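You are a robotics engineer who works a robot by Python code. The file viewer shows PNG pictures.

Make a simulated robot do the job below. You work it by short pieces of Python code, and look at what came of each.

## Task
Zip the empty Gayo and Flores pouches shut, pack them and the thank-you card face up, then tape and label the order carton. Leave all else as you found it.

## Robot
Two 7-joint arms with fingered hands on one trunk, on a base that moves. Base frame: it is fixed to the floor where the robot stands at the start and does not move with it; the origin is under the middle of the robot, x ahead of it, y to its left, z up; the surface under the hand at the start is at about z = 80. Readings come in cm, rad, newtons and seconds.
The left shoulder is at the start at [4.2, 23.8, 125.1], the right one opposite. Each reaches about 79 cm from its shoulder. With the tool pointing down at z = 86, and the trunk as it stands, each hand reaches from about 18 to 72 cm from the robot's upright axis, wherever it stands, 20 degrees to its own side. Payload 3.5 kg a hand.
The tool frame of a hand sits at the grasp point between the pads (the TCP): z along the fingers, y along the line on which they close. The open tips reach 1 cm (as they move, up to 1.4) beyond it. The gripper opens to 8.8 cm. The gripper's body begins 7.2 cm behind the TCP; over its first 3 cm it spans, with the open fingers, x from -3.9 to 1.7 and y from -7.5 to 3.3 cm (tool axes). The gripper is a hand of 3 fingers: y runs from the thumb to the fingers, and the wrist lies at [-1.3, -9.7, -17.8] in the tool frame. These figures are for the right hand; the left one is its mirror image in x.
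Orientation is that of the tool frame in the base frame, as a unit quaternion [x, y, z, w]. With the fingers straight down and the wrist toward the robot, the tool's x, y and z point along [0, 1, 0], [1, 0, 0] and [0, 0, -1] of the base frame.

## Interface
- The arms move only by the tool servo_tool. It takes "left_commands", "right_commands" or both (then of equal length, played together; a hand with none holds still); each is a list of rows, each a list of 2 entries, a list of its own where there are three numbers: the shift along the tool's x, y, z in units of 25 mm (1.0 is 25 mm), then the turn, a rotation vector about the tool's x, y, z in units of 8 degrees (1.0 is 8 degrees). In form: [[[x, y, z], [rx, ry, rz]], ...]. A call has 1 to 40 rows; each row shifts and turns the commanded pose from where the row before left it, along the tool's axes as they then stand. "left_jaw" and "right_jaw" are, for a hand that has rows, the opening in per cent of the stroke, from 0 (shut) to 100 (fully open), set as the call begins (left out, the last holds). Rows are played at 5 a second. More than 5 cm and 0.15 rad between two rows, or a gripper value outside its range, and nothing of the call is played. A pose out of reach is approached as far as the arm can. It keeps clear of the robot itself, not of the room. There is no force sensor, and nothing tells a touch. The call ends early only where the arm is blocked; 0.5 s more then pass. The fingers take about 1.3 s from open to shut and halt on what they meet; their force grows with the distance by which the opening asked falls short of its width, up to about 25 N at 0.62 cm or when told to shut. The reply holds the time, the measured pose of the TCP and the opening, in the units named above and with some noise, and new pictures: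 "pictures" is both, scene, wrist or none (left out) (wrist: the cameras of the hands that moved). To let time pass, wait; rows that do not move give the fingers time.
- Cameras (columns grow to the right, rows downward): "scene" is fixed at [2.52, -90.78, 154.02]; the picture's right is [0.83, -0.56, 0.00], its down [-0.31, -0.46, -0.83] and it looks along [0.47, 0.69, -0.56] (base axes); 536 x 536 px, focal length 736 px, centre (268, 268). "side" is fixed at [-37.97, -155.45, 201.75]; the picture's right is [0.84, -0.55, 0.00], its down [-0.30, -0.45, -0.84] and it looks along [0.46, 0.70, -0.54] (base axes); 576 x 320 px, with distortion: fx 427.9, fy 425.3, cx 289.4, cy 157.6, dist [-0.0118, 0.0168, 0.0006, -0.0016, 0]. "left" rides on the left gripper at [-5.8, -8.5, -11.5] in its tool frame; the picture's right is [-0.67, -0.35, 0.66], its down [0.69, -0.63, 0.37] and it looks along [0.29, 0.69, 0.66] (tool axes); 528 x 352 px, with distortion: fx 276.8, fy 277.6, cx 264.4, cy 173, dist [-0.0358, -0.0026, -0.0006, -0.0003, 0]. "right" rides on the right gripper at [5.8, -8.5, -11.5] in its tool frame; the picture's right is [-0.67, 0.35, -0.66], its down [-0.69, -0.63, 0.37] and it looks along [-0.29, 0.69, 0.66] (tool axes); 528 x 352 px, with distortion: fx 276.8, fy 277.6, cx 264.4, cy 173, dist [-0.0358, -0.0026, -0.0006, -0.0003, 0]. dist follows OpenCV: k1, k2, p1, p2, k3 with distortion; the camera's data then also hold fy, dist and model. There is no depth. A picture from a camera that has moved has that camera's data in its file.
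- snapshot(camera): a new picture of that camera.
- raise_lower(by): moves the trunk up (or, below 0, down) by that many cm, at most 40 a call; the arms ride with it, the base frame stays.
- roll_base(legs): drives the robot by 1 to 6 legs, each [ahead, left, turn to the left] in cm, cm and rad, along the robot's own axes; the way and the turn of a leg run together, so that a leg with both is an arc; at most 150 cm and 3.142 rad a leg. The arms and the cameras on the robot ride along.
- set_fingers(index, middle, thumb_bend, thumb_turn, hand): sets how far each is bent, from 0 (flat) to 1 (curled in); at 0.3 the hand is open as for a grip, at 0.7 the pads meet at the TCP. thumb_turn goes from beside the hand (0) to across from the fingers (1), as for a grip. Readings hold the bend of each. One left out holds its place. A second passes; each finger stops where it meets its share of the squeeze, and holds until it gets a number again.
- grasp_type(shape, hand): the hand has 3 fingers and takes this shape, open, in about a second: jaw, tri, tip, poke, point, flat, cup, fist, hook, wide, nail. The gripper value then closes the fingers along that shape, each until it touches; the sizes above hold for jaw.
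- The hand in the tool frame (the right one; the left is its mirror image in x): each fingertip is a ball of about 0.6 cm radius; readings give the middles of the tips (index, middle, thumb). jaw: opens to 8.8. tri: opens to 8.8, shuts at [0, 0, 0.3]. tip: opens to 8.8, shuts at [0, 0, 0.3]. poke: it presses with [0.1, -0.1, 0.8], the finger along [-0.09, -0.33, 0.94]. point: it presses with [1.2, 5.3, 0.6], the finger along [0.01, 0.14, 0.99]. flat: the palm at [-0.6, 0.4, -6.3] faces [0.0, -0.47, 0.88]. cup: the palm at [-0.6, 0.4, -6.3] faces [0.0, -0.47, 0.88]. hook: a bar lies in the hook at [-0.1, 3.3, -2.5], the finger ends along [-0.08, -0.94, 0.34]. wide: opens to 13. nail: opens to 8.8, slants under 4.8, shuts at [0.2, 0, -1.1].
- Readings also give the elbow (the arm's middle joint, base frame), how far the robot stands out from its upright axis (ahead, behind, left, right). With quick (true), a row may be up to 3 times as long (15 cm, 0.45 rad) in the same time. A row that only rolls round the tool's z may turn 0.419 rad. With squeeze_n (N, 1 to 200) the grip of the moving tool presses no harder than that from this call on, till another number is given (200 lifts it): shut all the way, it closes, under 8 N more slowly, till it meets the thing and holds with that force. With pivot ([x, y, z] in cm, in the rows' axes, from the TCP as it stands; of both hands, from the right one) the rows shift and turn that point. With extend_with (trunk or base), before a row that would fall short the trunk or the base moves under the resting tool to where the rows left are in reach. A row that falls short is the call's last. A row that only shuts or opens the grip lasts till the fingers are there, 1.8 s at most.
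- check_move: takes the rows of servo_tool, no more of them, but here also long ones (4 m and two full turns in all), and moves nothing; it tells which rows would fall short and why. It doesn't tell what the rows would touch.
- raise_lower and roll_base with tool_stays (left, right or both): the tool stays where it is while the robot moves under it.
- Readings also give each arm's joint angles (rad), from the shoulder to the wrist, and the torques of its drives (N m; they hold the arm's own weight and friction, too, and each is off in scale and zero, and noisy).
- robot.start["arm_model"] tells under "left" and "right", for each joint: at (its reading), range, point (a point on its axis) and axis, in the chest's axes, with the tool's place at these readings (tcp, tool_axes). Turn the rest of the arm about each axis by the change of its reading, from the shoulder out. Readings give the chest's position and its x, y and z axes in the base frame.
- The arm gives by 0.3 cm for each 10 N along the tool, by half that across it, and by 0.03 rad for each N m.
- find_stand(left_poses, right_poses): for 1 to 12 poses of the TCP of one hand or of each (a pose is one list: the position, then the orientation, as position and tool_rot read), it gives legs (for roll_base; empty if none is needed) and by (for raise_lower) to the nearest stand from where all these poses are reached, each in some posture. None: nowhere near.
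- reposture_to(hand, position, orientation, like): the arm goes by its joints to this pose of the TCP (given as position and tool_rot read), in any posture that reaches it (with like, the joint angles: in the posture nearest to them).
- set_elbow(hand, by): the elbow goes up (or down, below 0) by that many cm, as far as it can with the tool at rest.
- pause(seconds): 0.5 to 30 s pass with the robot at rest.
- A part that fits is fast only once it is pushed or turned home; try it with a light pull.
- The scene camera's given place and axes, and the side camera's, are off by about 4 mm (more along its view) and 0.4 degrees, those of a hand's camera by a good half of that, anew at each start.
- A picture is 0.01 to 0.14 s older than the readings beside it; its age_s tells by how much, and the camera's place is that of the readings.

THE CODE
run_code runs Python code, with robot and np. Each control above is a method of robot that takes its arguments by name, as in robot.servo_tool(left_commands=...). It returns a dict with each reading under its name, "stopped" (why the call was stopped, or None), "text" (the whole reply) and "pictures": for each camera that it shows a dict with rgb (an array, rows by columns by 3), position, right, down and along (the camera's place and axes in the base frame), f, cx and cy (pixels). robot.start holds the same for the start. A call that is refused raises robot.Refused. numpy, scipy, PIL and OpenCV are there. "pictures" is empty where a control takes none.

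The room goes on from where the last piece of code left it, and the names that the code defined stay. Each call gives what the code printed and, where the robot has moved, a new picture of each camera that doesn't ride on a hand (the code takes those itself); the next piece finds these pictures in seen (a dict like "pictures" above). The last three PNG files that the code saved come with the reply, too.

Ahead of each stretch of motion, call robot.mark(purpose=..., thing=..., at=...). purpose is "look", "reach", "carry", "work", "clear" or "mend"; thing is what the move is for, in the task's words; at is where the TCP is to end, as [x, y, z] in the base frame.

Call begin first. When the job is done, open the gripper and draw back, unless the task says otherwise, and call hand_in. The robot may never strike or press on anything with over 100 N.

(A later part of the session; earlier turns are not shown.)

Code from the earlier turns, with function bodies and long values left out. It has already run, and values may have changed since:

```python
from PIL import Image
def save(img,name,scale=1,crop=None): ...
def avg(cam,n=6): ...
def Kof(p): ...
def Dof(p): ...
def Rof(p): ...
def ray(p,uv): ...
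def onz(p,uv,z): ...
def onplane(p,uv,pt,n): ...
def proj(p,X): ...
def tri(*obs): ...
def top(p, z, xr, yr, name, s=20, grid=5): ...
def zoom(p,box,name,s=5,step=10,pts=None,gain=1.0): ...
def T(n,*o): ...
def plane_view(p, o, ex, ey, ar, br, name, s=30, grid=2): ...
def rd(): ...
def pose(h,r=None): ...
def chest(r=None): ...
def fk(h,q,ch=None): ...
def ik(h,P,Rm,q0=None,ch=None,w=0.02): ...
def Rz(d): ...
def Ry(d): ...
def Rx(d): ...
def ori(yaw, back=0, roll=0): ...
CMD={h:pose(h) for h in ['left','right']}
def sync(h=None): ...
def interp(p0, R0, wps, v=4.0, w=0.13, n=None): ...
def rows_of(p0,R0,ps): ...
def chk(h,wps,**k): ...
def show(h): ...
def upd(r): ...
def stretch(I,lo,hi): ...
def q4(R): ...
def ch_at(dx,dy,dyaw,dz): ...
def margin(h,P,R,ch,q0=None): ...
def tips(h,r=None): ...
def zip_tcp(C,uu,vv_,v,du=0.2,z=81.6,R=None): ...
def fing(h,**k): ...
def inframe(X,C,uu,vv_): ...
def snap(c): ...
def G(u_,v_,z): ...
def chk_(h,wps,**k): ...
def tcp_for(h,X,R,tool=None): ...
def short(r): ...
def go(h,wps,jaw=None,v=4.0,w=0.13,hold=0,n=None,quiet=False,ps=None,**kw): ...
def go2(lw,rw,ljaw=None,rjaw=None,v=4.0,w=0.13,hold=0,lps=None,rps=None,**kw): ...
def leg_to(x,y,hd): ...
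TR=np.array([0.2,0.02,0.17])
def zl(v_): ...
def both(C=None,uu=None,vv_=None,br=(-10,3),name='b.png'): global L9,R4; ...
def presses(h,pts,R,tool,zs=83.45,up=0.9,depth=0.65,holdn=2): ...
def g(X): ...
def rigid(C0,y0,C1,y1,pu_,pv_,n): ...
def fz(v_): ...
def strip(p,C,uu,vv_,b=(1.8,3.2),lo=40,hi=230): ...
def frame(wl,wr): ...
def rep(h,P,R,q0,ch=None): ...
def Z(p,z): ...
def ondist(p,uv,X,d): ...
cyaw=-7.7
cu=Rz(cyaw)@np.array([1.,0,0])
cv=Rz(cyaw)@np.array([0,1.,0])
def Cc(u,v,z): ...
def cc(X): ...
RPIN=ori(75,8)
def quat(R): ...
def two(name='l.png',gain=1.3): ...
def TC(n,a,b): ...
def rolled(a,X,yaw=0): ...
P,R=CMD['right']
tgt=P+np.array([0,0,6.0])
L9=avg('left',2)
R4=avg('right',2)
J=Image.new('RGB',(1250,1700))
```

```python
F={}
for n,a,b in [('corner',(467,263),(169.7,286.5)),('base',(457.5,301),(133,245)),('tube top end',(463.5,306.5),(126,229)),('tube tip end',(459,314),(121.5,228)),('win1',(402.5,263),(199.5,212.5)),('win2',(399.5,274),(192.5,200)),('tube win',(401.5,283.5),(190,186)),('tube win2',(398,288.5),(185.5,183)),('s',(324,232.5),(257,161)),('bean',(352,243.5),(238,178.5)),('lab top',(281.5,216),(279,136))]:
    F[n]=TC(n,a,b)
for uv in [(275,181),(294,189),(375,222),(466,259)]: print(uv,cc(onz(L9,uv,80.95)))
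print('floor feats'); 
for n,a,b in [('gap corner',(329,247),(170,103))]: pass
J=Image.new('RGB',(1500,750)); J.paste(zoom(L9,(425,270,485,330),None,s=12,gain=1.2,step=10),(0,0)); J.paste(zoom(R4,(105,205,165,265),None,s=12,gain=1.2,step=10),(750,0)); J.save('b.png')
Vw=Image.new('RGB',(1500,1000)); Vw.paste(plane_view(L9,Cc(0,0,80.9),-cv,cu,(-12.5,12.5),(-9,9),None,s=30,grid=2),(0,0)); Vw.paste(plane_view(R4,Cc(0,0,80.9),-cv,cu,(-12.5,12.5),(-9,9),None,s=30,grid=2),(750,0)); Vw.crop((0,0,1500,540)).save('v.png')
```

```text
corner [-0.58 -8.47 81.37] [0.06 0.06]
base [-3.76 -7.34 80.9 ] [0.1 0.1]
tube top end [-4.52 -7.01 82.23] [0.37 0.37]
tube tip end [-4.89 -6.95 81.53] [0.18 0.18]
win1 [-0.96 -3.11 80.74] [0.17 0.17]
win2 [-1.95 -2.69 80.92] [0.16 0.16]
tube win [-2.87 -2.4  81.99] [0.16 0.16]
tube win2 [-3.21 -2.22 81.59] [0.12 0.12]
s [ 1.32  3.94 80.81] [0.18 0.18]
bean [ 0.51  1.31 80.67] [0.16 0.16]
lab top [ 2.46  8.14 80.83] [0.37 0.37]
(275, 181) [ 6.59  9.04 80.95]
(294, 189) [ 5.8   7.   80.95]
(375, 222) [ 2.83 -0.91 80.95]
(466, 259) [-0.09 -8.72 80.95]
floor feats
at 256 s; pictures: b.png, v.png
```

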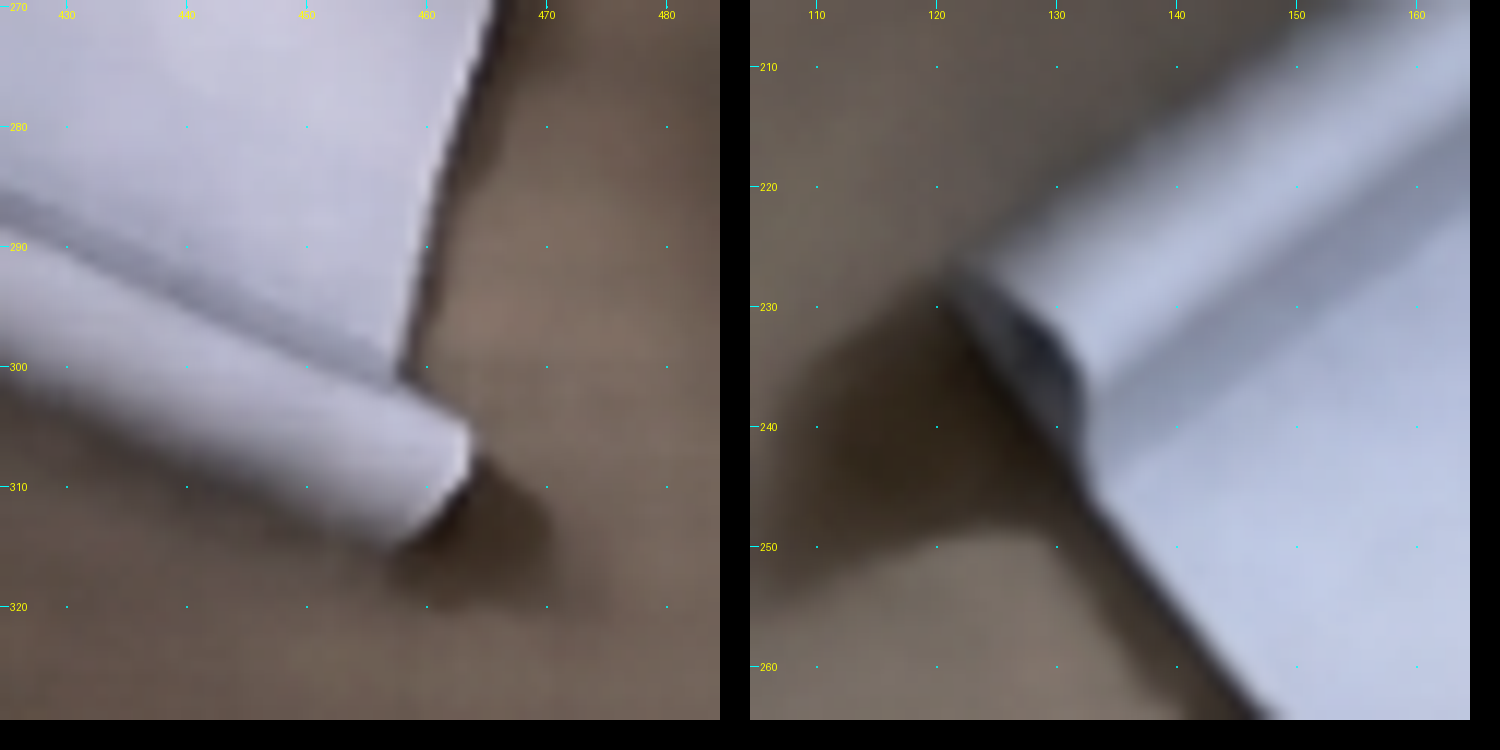

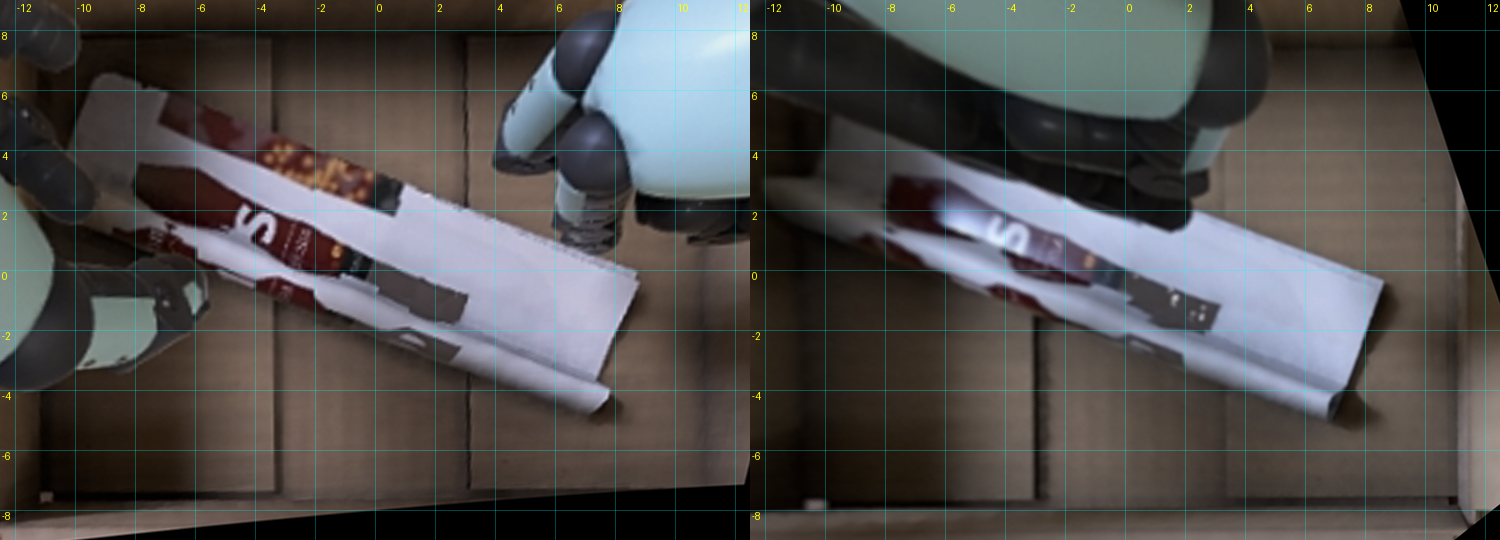

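```python
dd=cu*0.935-cv*0.355   # across the pouch, spine -> free edges
ap=Cc(-3.6,-4.0,0)
def RT_(X,z): return tcp_for('right',Z(X,z),RPIN,TR)
rw=[(RT_(ap,83.4),RPIN,2.5),(RT_(ap,82.6),RPIN,0.5),(RT_(ap+dd*0.45,82.0),RPIN,0.4),(RT_(ap+dd*0.8,81.35),RPIN,0.4)]
robot.mark(purpose='mend',thing='Flores pouch (open its fold)',at=rw[-1][0].tolist())
r=go('right',rw); print(cc(tips('right')[0]))
L9=snap('left'); R4=snap('right')
def two2(name='b.png'):
    J=Image.new('RGB',(1250,1750)); J.paste(zoom(L9,(240,150,490,330),None,s=5,gain=1.2,step=20),(0,0)); J.paste(zoom(R4,(100,40,412,310),None,s=4,gain=1.2,step=20).resize((982,850)),(0,900)); J.save(name)
two2()
```

```text
right t 257.6 pos [ 47.23 -25.31  81.55] err [ 0.14 -0.1   0.03] rot err deg [-0.1   0.    0.02] w 0.01 bend [0.71, 0.93, 1.0, 1.0] tips [[0.19, -0.1, 0.14], [-0.73, -0.27, -3.89], [0.49, -0.3, -3.48]] 
  q [0.468, 0.913, -0.641, 1.976, 1.613, -1.414, -0.173] tq [6.48, 3.52, 5.88, 2.99, -0.08, 0.09, -0.04] elbow [24.55, -50.66, 100.88] stopped None
[-2.71 -4.48 81.43]
at 258 s; pictures: scene, side, b.png
```

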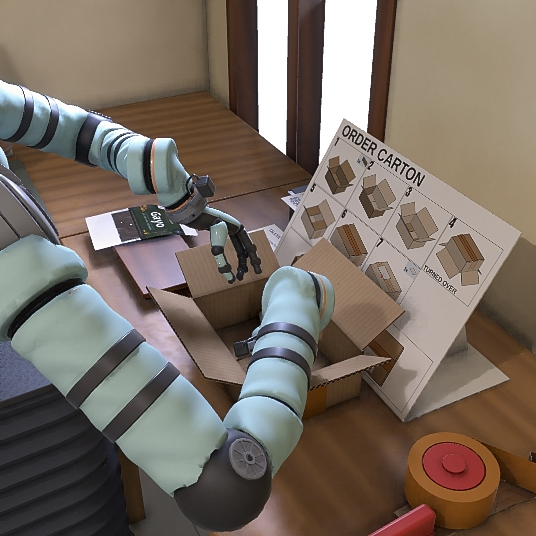

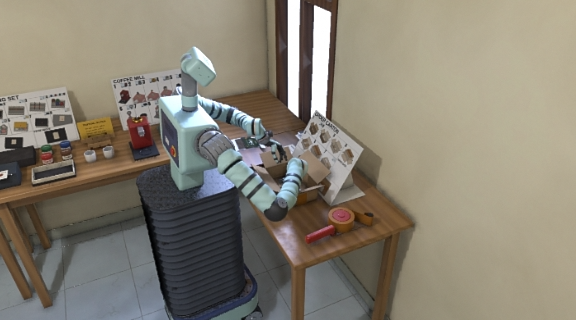

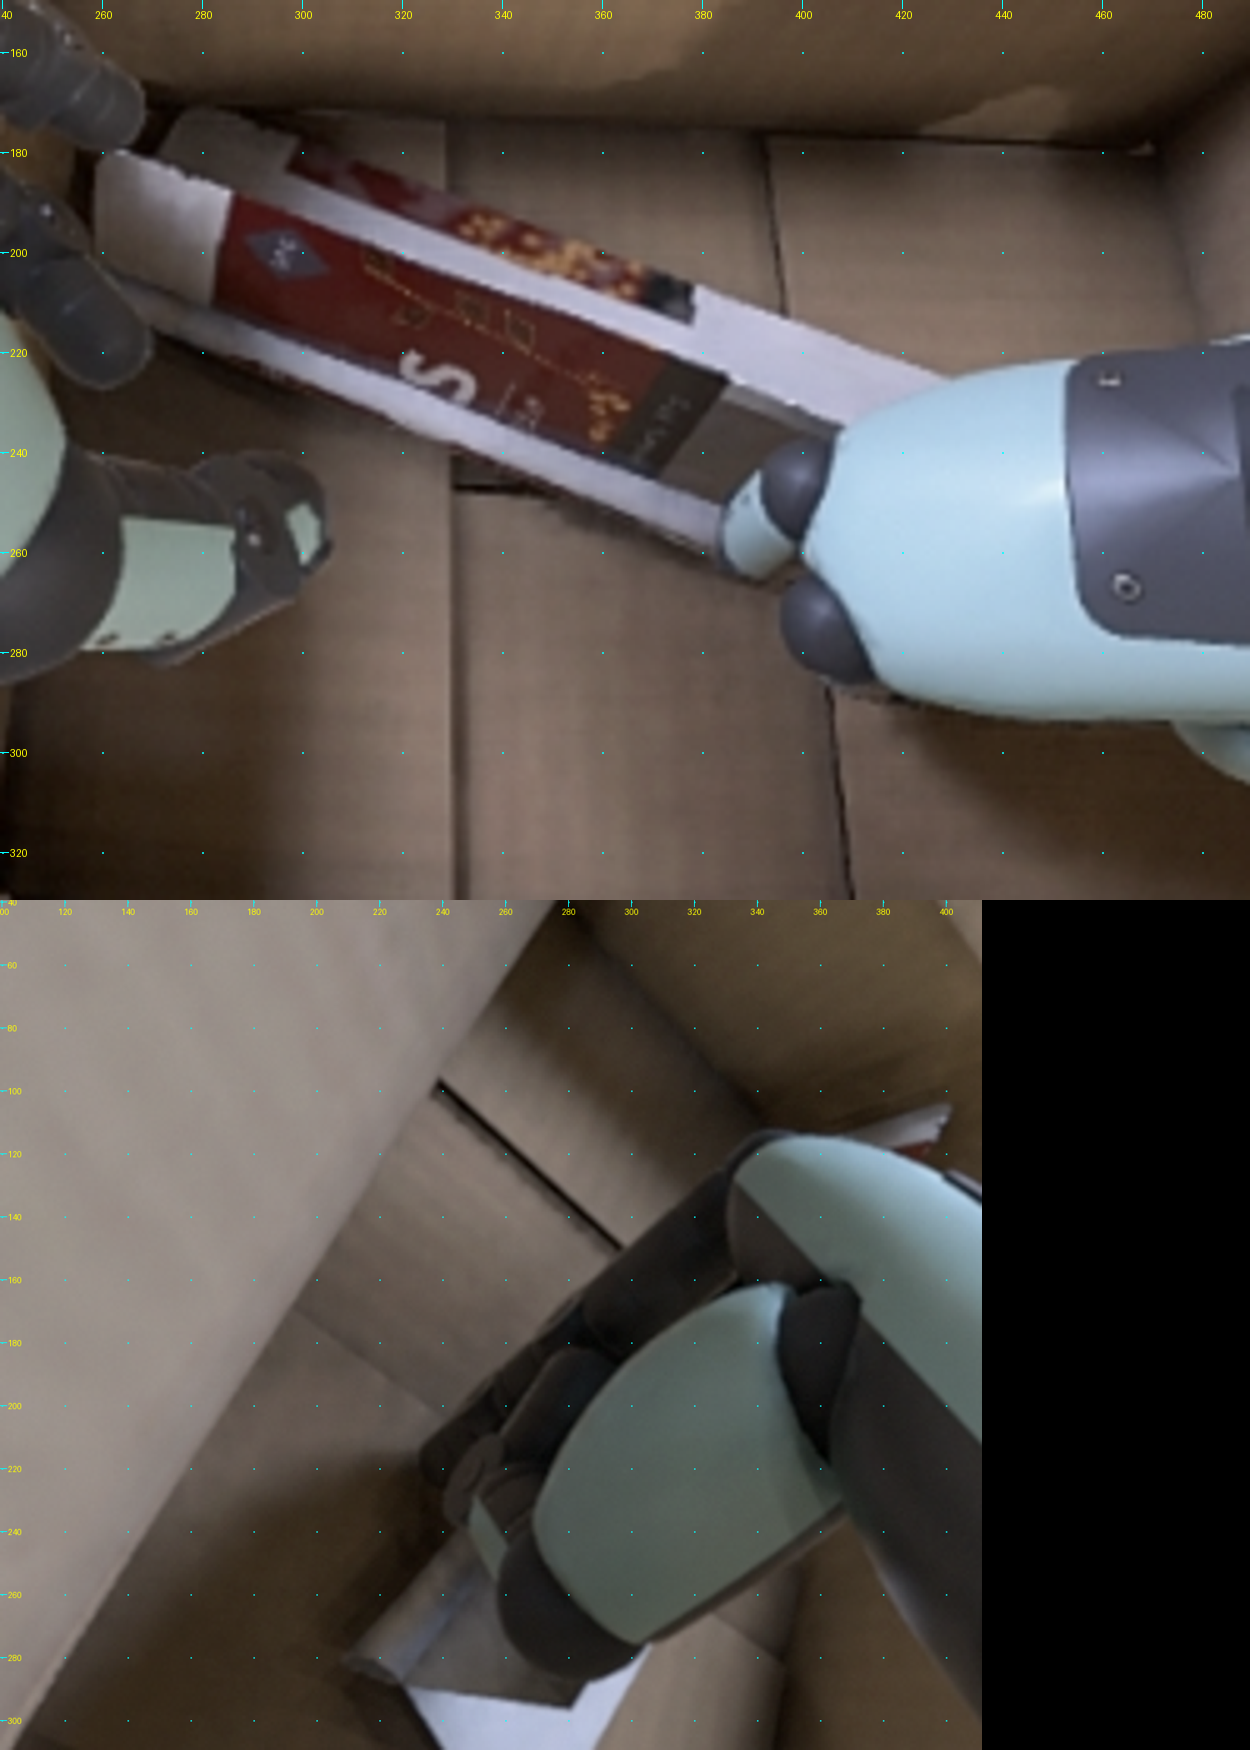

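```python
Lp,Rp=L9,R4
for n,uv in [('floor tail band',(378.5,207)),('floor tail label top',(298,178))]: print(n,cc(onz(L9,uv,80.9)))
TC('raised top corner',(263.5,180),(400,104))
P,R=CMD['right']
r=go('right',[(P+[0,0,3.0],R,0.75)],hold=1)
L9=snap('left'); R4=snap('right'); two2()
```

```text
floor tail band [ 4.39 -1.36 80.9 ]
floor tail label top [ 7.09  6.67 80.9 ]
raised top corner [ 3.89  9.83 85.71] [0.5 0.5]
right t 259.4 pos [ 47.23 -25.17  84.48] err [ 0.14  0.04 -0.04] rot err deg [-0.1   0.    0.02] w 0.01 bend [0.71, 0.93, 1.0, 1.0] tips [[0.23, 0.05, 0.21], [-0.73, -0.27, -3.89], [0.49, -0.3, -3.48]] 
  q [0.513, 0.965, -0.63, 2.035, 1.676, -1.447, -0.105] tq [7.11, 4.23, 6.61, 3.35, 0.37, 0.2, 0.03] elbow [24.86, -51.63, 102.79] stopped None
at 260 s; pictures: scene, side, b.png
```

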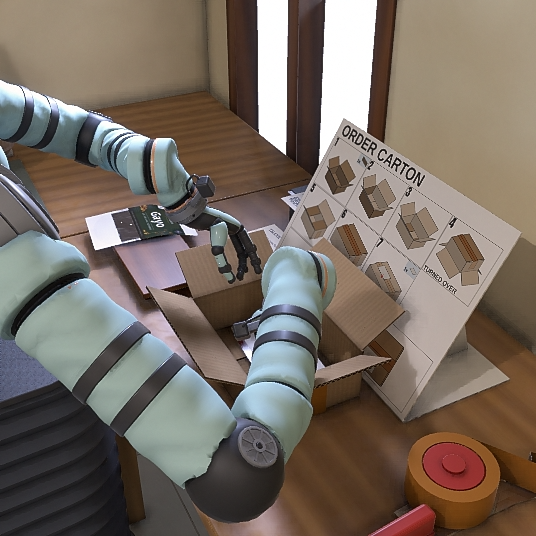

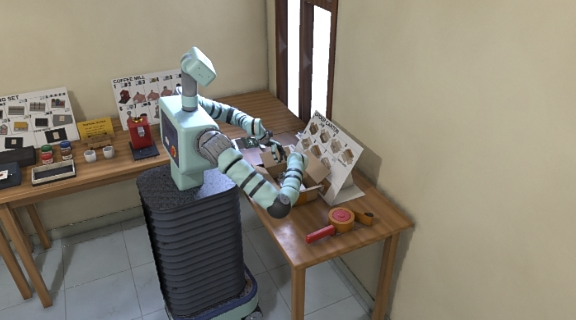

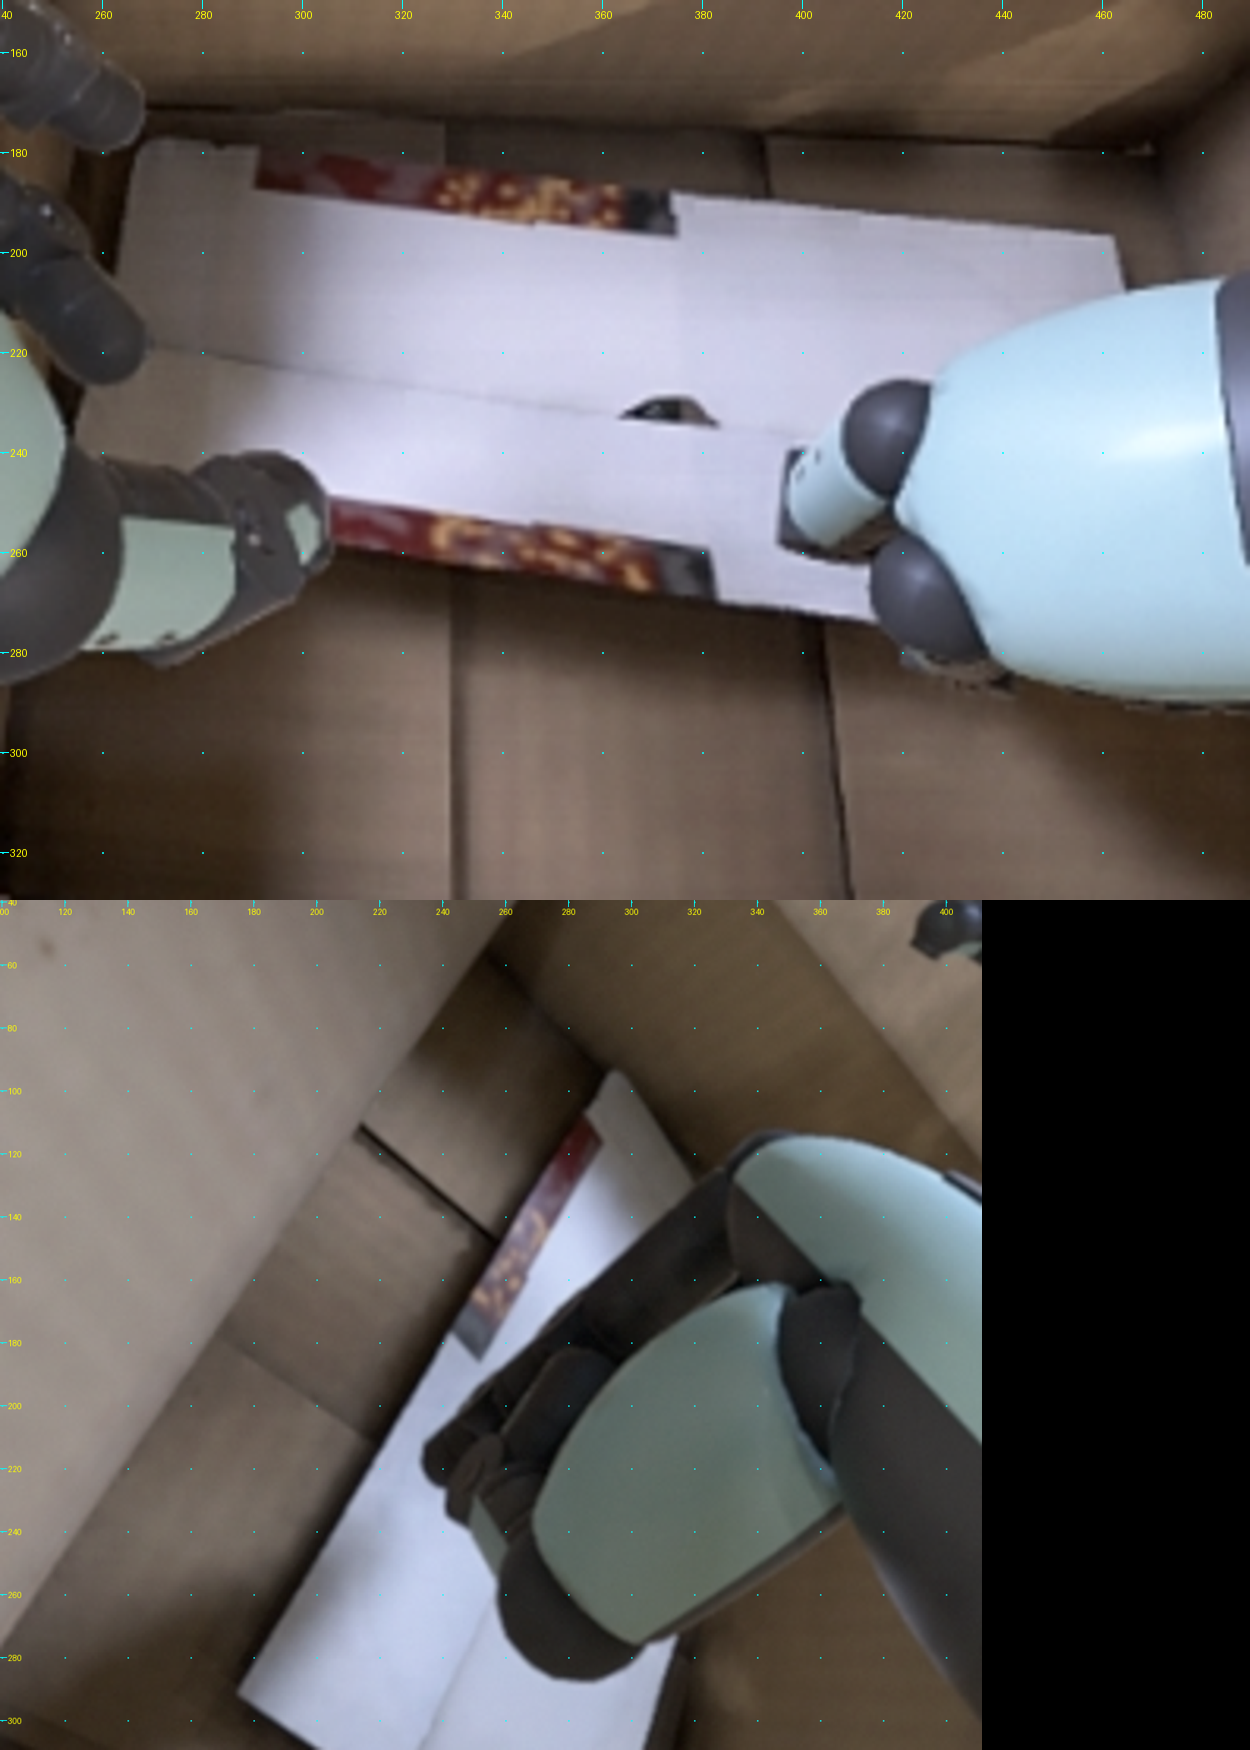

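```python
L9=avg('left',2); R4=avg('right',2)
def cview(z=80.9,name='v.png',s=30):
    Vw=Image.new('RGB',(25*s*2,18*s)); Vw.paste(plane_view(L9,Cc(0,0,z),-cv,cu,(-12.5,12.5),(-9,9),None,s=s,grid=2),(0,0)); Vw.paste(plane_view(R4,Cc(0,0,z),-cv,cu,(-12.5,12.5),(-9,9),None,s=s,grid=2),(25*s,0)); Vw.save(name)
cview(); two()
TC('near band out',(382.5,269.5),(244,174)); TC('near band in',(381,259),(252,186))
for uv in [(374,188),(462,196.5),(291,179),(370,233.5),(275,219.5)]: print(uv,cc(onz(L9,uv,80.9)))
for uv in [(175,291.5),(293,93),(236,305)]: print(uv,cc(onz(R4,uv,80.9)),cc(onz(R4,uv,82)))
```

```text
near band out [-2.47 -0.71 82.03] [0.78 0.78]
near band in [-1.43 -0.78 81.58] [0.7 0.7]
(374, 188) [ 6.41 -1.09 80.9 ]
(462, 196.5) [ 5.99 -9.59 80.9 ]
(291, 179) [ 6.93  7.37 80.9 ]
(370, 233.5) [ 1.68 -0.38 80.9 ]
(275, 219.5) [ 2.42  8.7  80.9 ]
(175, 291.5) [-3.31 -8.78 80.9 ] [-3.7 -8.9 82. ]
(293, 93) [-2.17 10.78 80.9 ] [-2.64  9.33 82.  ]
(236, 305) [ 0.63 -7.86 80.9 ] [-0.02 -8.04 82.  ]
at 260 s; pictures: v.png, l.png
```

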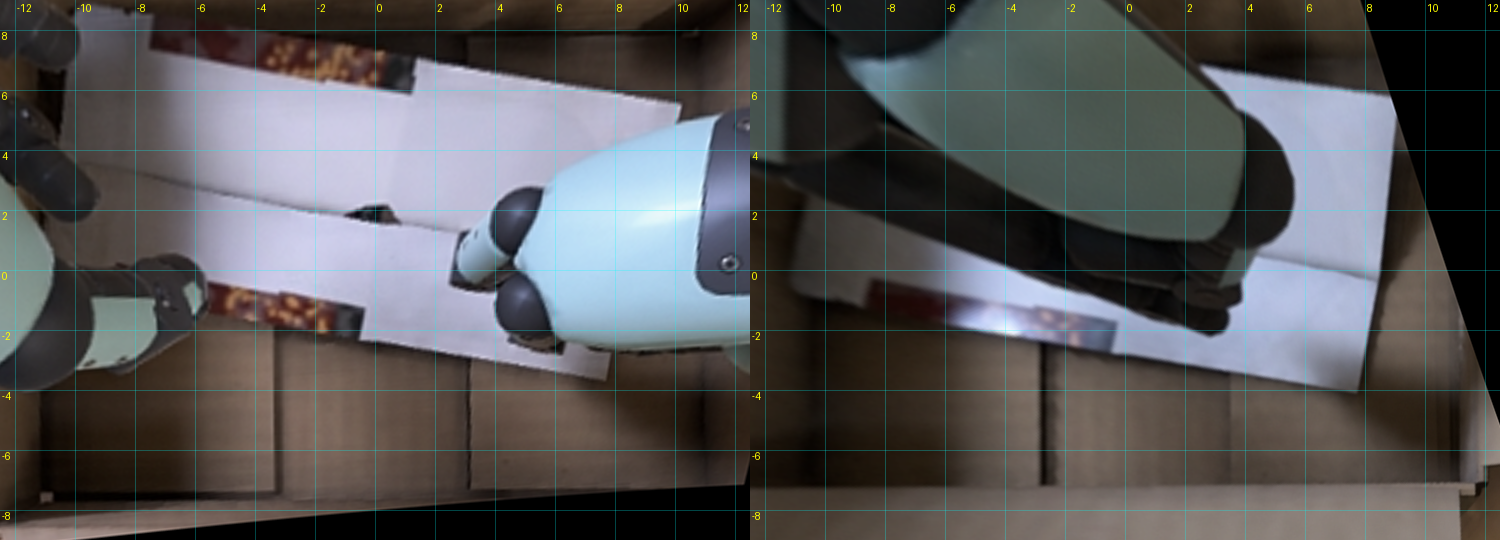

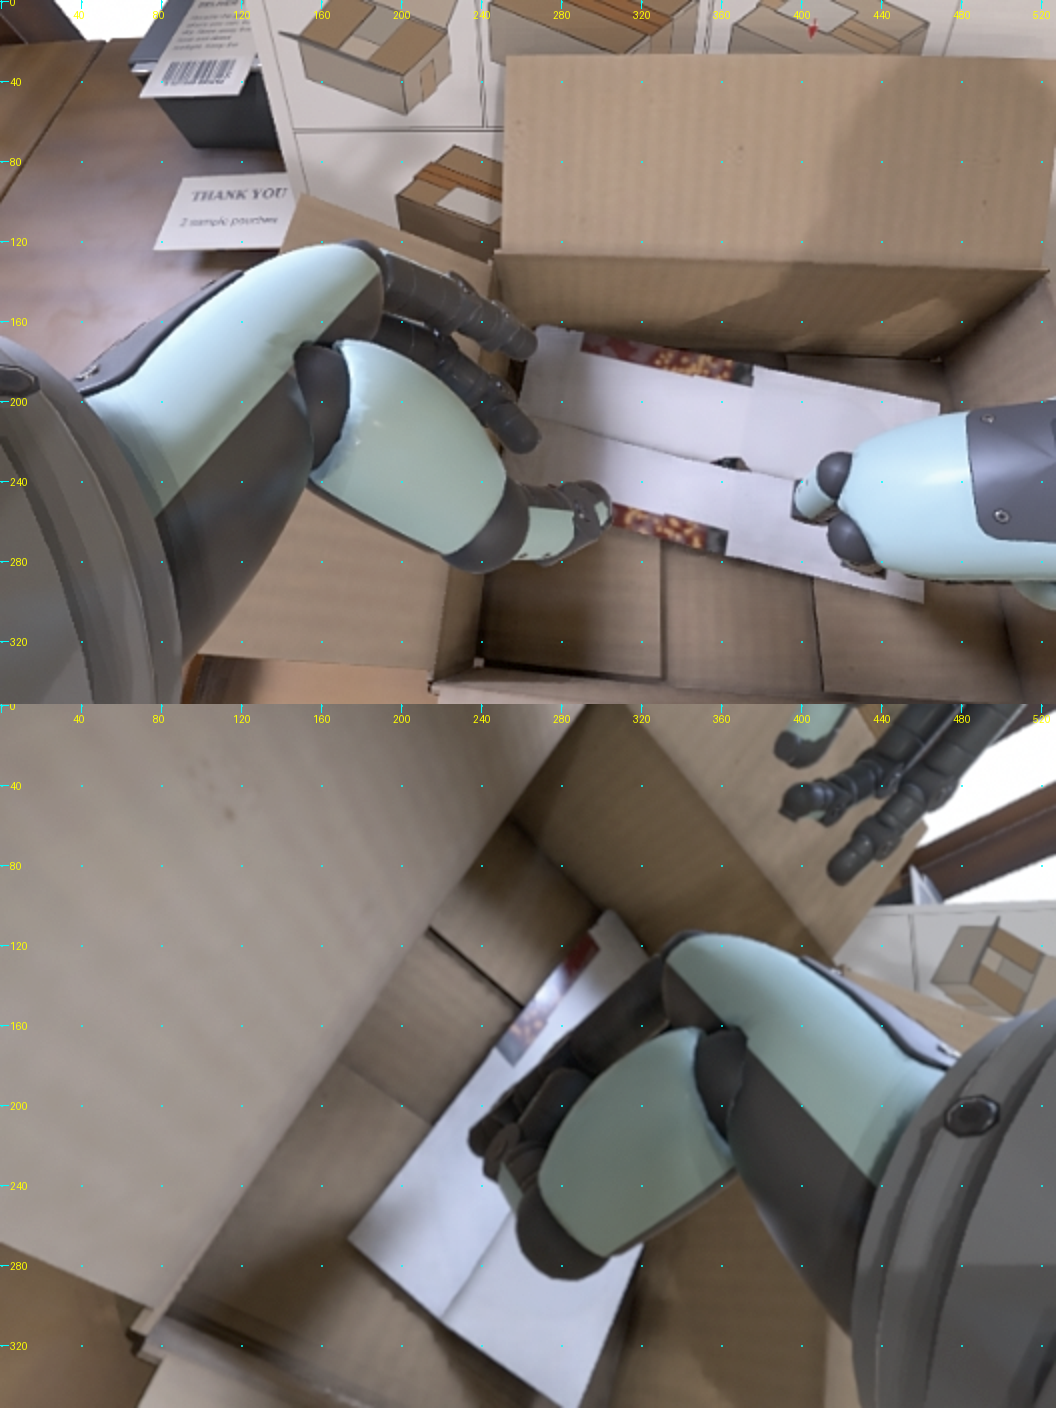

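```python
TC('near band out',(361.5,277),(247,173)); TC('near band in',(362.5,266),(256,181)); TC('near bottom corner',(460.5,300),(173,267))
RS=ori(cyaw-10,0)
lw=[(Cc(2.6,7.4,86.0),RS,2.0)]
rw=[(Cc(2.5,-9.5,95),ori(80,12),3.0)]
print(chk_('left',lw+[(Cc(2.6,7.4,81.3),RS),(Cc(0,7.4,81.3),RS)])); print(chk_('right',rw))
robot.mark(purpose='mend',thing='Flores pouch (spread its pleat)',at=lw[0][0].tolist())
r=go2([(Cc(0.5,6.5,92.5),ori(5,10),2.0)]+lw,rw,ljaw=52)
L9=snap('left'); R4=snap('right'); two(); cview(); print(cc(tips('left')))
```

```text
near band out [-2.39  0.56 80.54] [0.13 0.13]
near band in [-1.45  0.45 80.61] [0.15 0.15]
near bottom corner [-3.76 -7.73 80.53] [0.22 0.22]
every row is in reach
every row is in reach
left t 262.8 pos [ 53.81 -14.32  85.83] err [-0.06 -0.   -0.17] rot err deg [ 0.39 -0.14 -0.12] w 4.57 bend [0.49, 0.49, 0.51, 1.0] tips [[-0.49, 2.92, 0.35], [0.97, 2.85, 0.33], [0.01, -2.92, 0.32]] 
  q [1.175, 0.319, -1.311, 1.733, 0.99, -1.742, 1.936] tq [11.13, 1.66, 5.06, 2.78, -0.37, -0.02, 0.11] elbow [45.03, 18.44, 105.24] stopped None
right t 262.8 pos [ 51.63 -31.04  95.09] err [0.13 0.01 0.09] rot err deg [-0.08  0.21 -0.17] w 0.01 bend [0.71, 0.93, 1.0, 1.0] tips [[0.23, 0.05, 0.21], [-0.73, -0.27, -3.89], [0.49, -0.3, -3.48]] 
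  q [0.775, 1.141, -0.578, 1.927, 2.105, -1.681, -0.154] tq [8.28, 4.88, 7.73, 1.74, 0.28, 0.12, 0.0] elbow [28.85, -53.29, 110.6] stopped None
[[ 5.33  6.39 85.48]
 [ 5.52  7.84 85.51]
 [-0.33  7.91 85.51]]
at 263 s; pictures: scene, side, l.png, v.png
```

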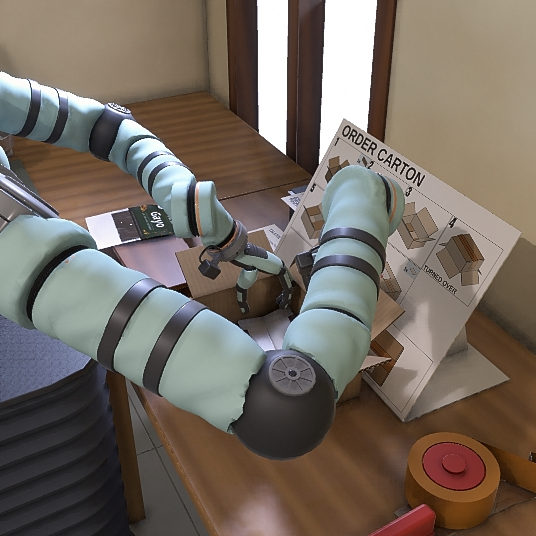

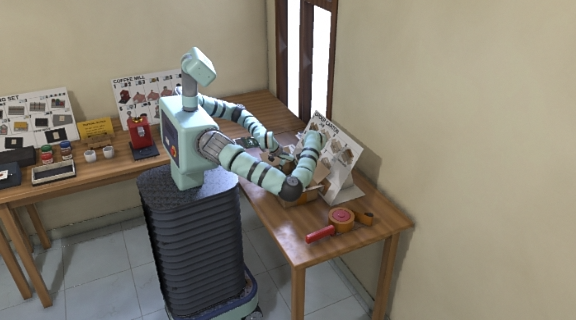

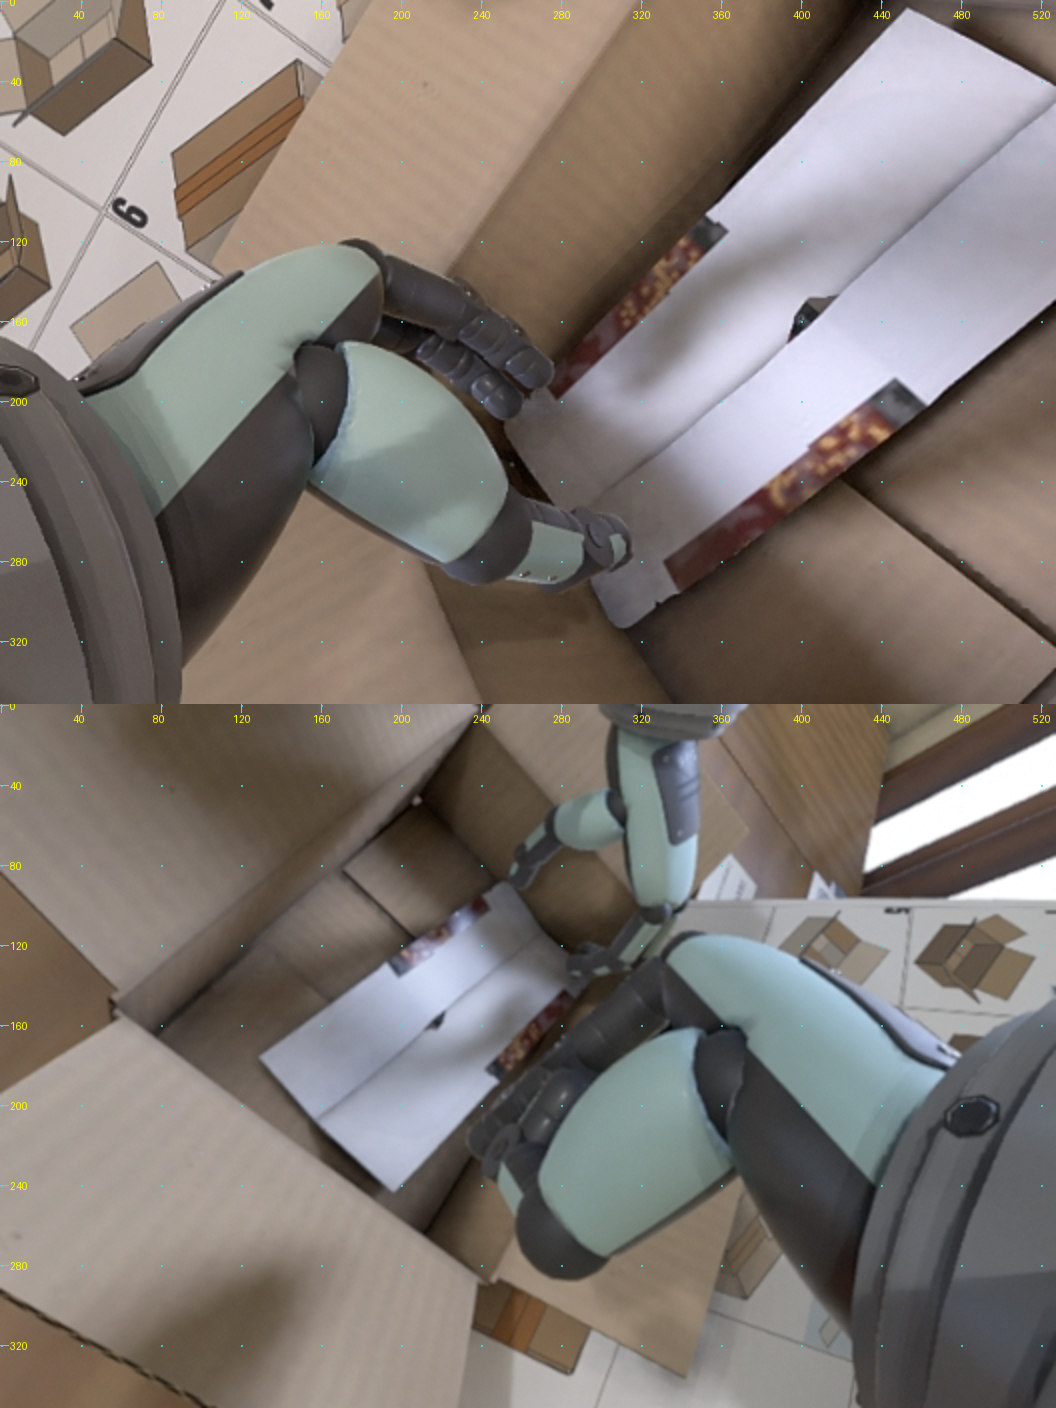

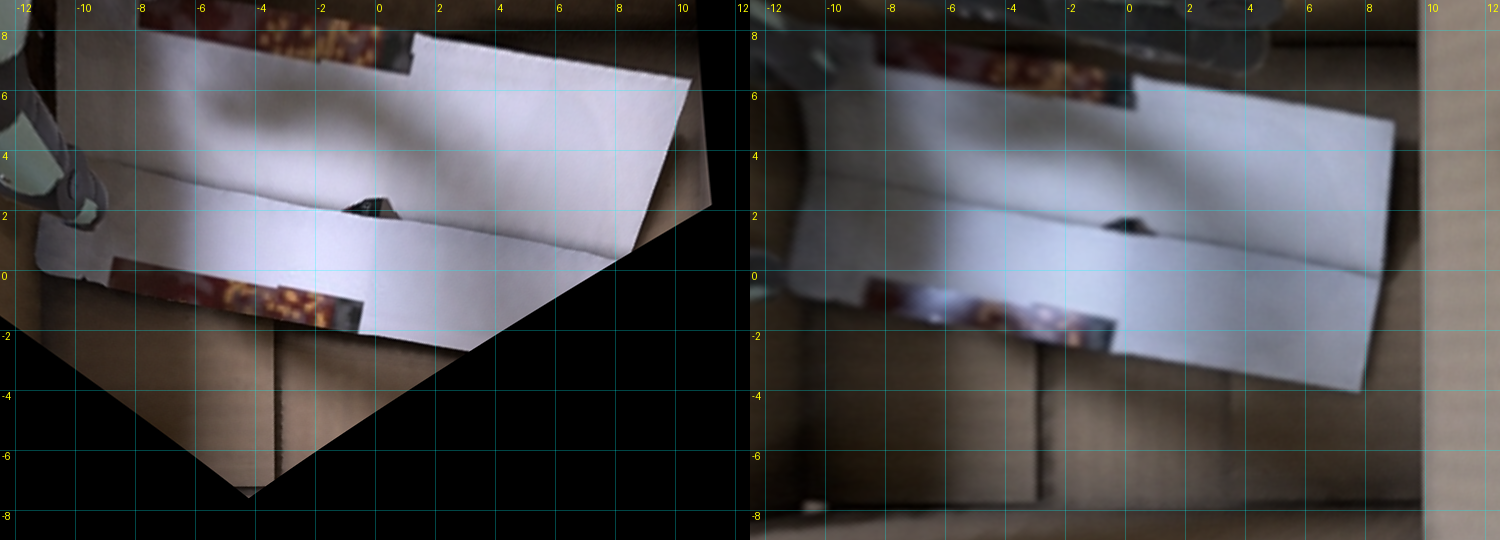

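```python
robot.mark(purpose='mend',thing='Flores pouch (spread its pleat)',at=Cc(0.4,7.6,81.4).tolist())
r=go('left',[(Cc(3.0,7.4,82.4),RS,1.8),(Cc(3.0,7.4,81.6),RS,0.5),(Cc(0.6,7.4,81.55),RS,0.8),(Cc(0.6,7.4,81.3),RS)])
print(cc(tips('left')))
La=snap('left'); Ra=snap('right')
r=go('left',[(Cc(0.4,7.4,81.3),RS,0.07)],jaw=95,squeeze_n=200,hold=2)
print(cc(tips('left')))
L9=snap('left'); R4=snap('right'); two(); cview()
J=Image.new('RGB',(1056,352)); J.paste(Image.fromarray(La['rgb']),(0,0)); J.paste(Image.fromarray(Ra['rgb']),(528,0)); J.save('b.png')
```

```text
left t 265.2 pos [ 51.92 -14.02  81.73] err [0.03 0.03 0.43] rot err deg [ 0.18 -0.44 -0.12] w 4.37 bend [0.49, 0.53, 0.49, 1.0] tips [[-0.49, 2.92, 0.35], [1.03, 2.5, 0.29], [0.02, -2.81, 0.34]] 
  q [1.084, 0.295, -1.365, 1.714, 0.86, -1.695, 1.95] tq [6.94, 0.53, 0.89, 0.92, 1.0, 0.58, -0.1] elbow [43.31, 18.64, 102.52] stopped None
[[ 3.42  6.44 81.4 ]
 [ 3.27  8.01 81.46]
 [-2.13  7.95 81.37]]
left t 267.5 pos [ 51.56 -14.07  81.62] err [-0.13 -0.05  0.32] rot err deg [-0.26 -0.62 -0.28] w 8.04 bend [0.32, 0.31, 0.34, 0.97] tips [[-0.31, 4.7, 0.32], [0.9, 4.93, 0.32], [0.01, -4.52, 0.36]] 
  q [1.077, 0.298, -1.37, 1.723, 0.845, -1.695, 1.958] tq [7.3, 1.39, 2.15, 1.25, 0.87, 0.39, 0.0] elbow [43.15, 18.82, 102.31] stopped None
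[[ 4.85  6.19 81.35]
 [ 5.29  7.34 81.36]
 [-4.16  8.15 81.21]]
at 268 s; pictures: scene, side, l.png, v.png, b.png
```

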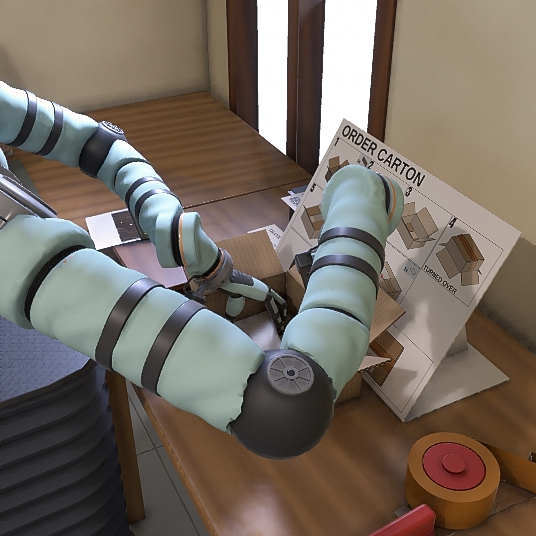

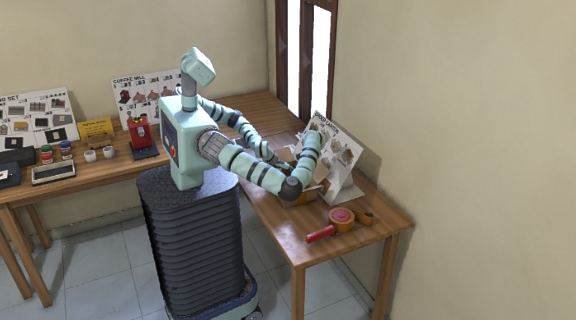

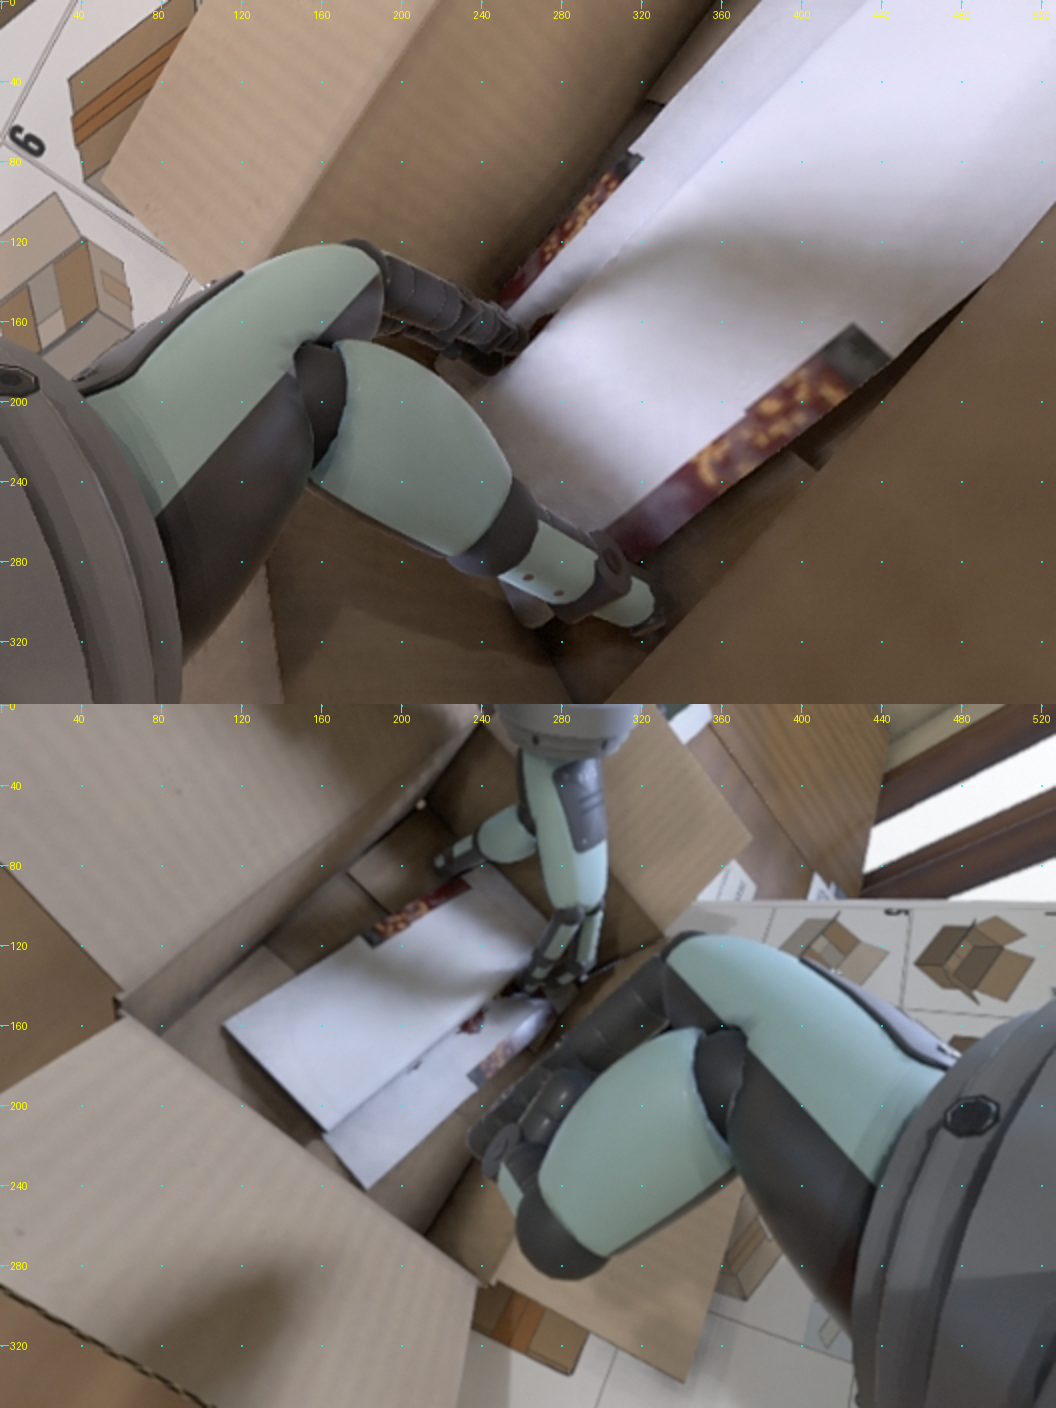

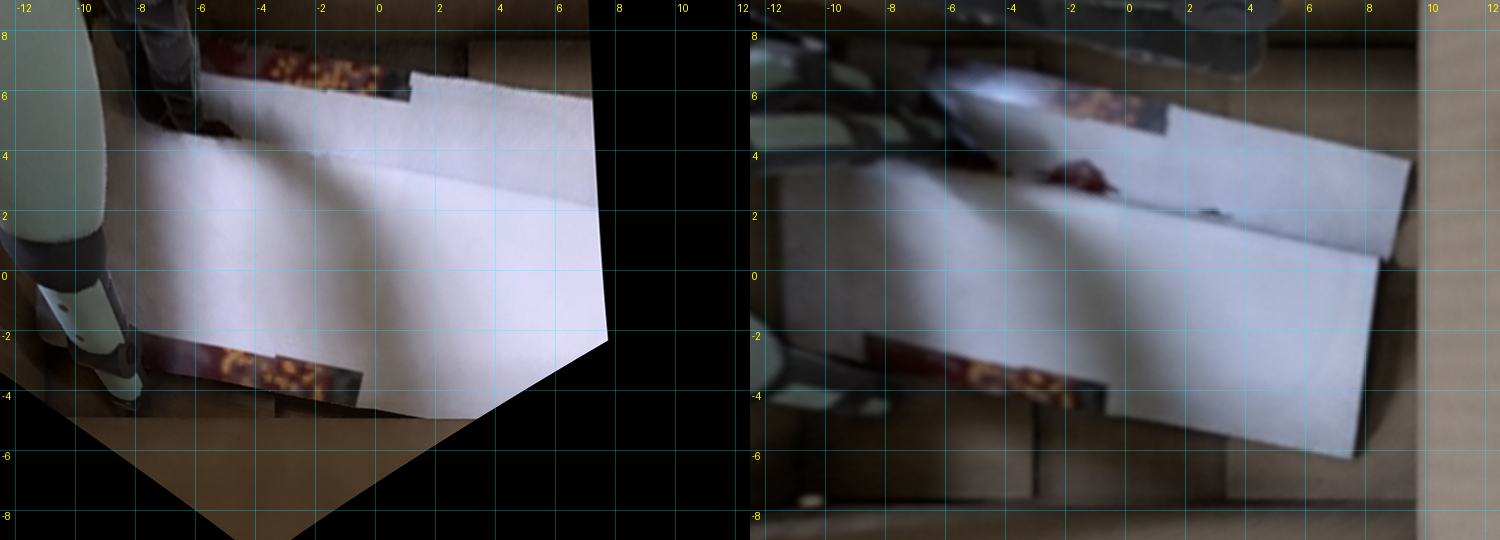

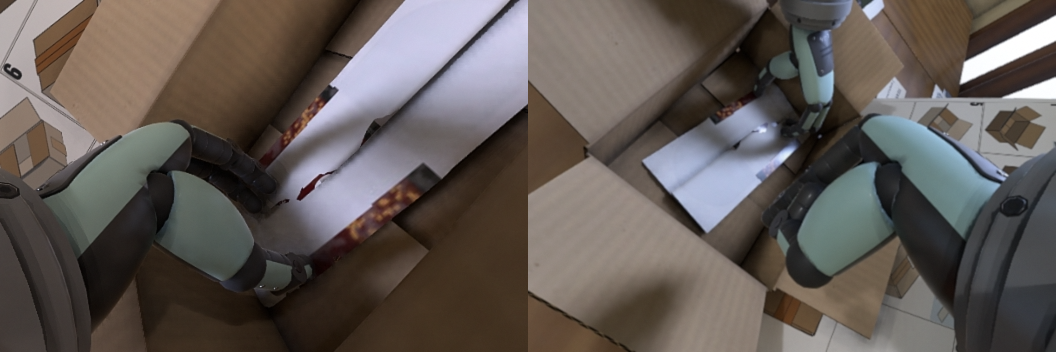

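```python
L9=avg('left',3); R4=avg('right',3)
J=Image.new('RGB',(1400,1500)); J.paste(zoom(R4,(100,60,310,255),None,s=6,gain=1.4,step=20,pts=tips('left')).crop((0,0,1260,1170)).resize((969,900)),(0,0)); J.paste(zoom(L9,(190,100,390,200),None,s=6,gain=1.5,step=20,pts=tips('left')),(0,900)); J.save('b.png')
TC('near band out',(445,178),(181,115)); TC('near band in',(426,160.5),(186,121)); TC('far band out',(314,74),(239.5,194)); TC('far band in',(321,77),(233,184.5))
for n,uv in [('bot near',(110.5,160)),('bot pleat top',(164.5,212)),('bot pleat low',(161,216)),('bot far',(183,241.5))]: print(n,cc(onz(R4,uv,80.9)),cc(onz(R4,uv,82)))
```

```text
near band out [-4.58  0.71 81.18] [0.09 0.09]
near band in [-3.73  0.49 81.45] [0.17 0.17]
far band out [ 6.   -1.32 81.06] [0.39 0.39]
far band in [ 4.63 -1.17 81.49] [0.42 0.42]
bot near [-6.25 -7.63 80.9 ] [-6.14 -7.94 82.  ]
bot pleat top [ 0.43 -8.31 80.9 ] [ 0.27 -8.6  82.  ]
bot pleat low [ 0.41 -8.81 80.9 ] [ 0.25 -9.07 82.  ]
bot far [ 3.59 -9.46 80.9 ] [ 3.3 -9.7 82. ]
at 271 s; pictures: b.png
```

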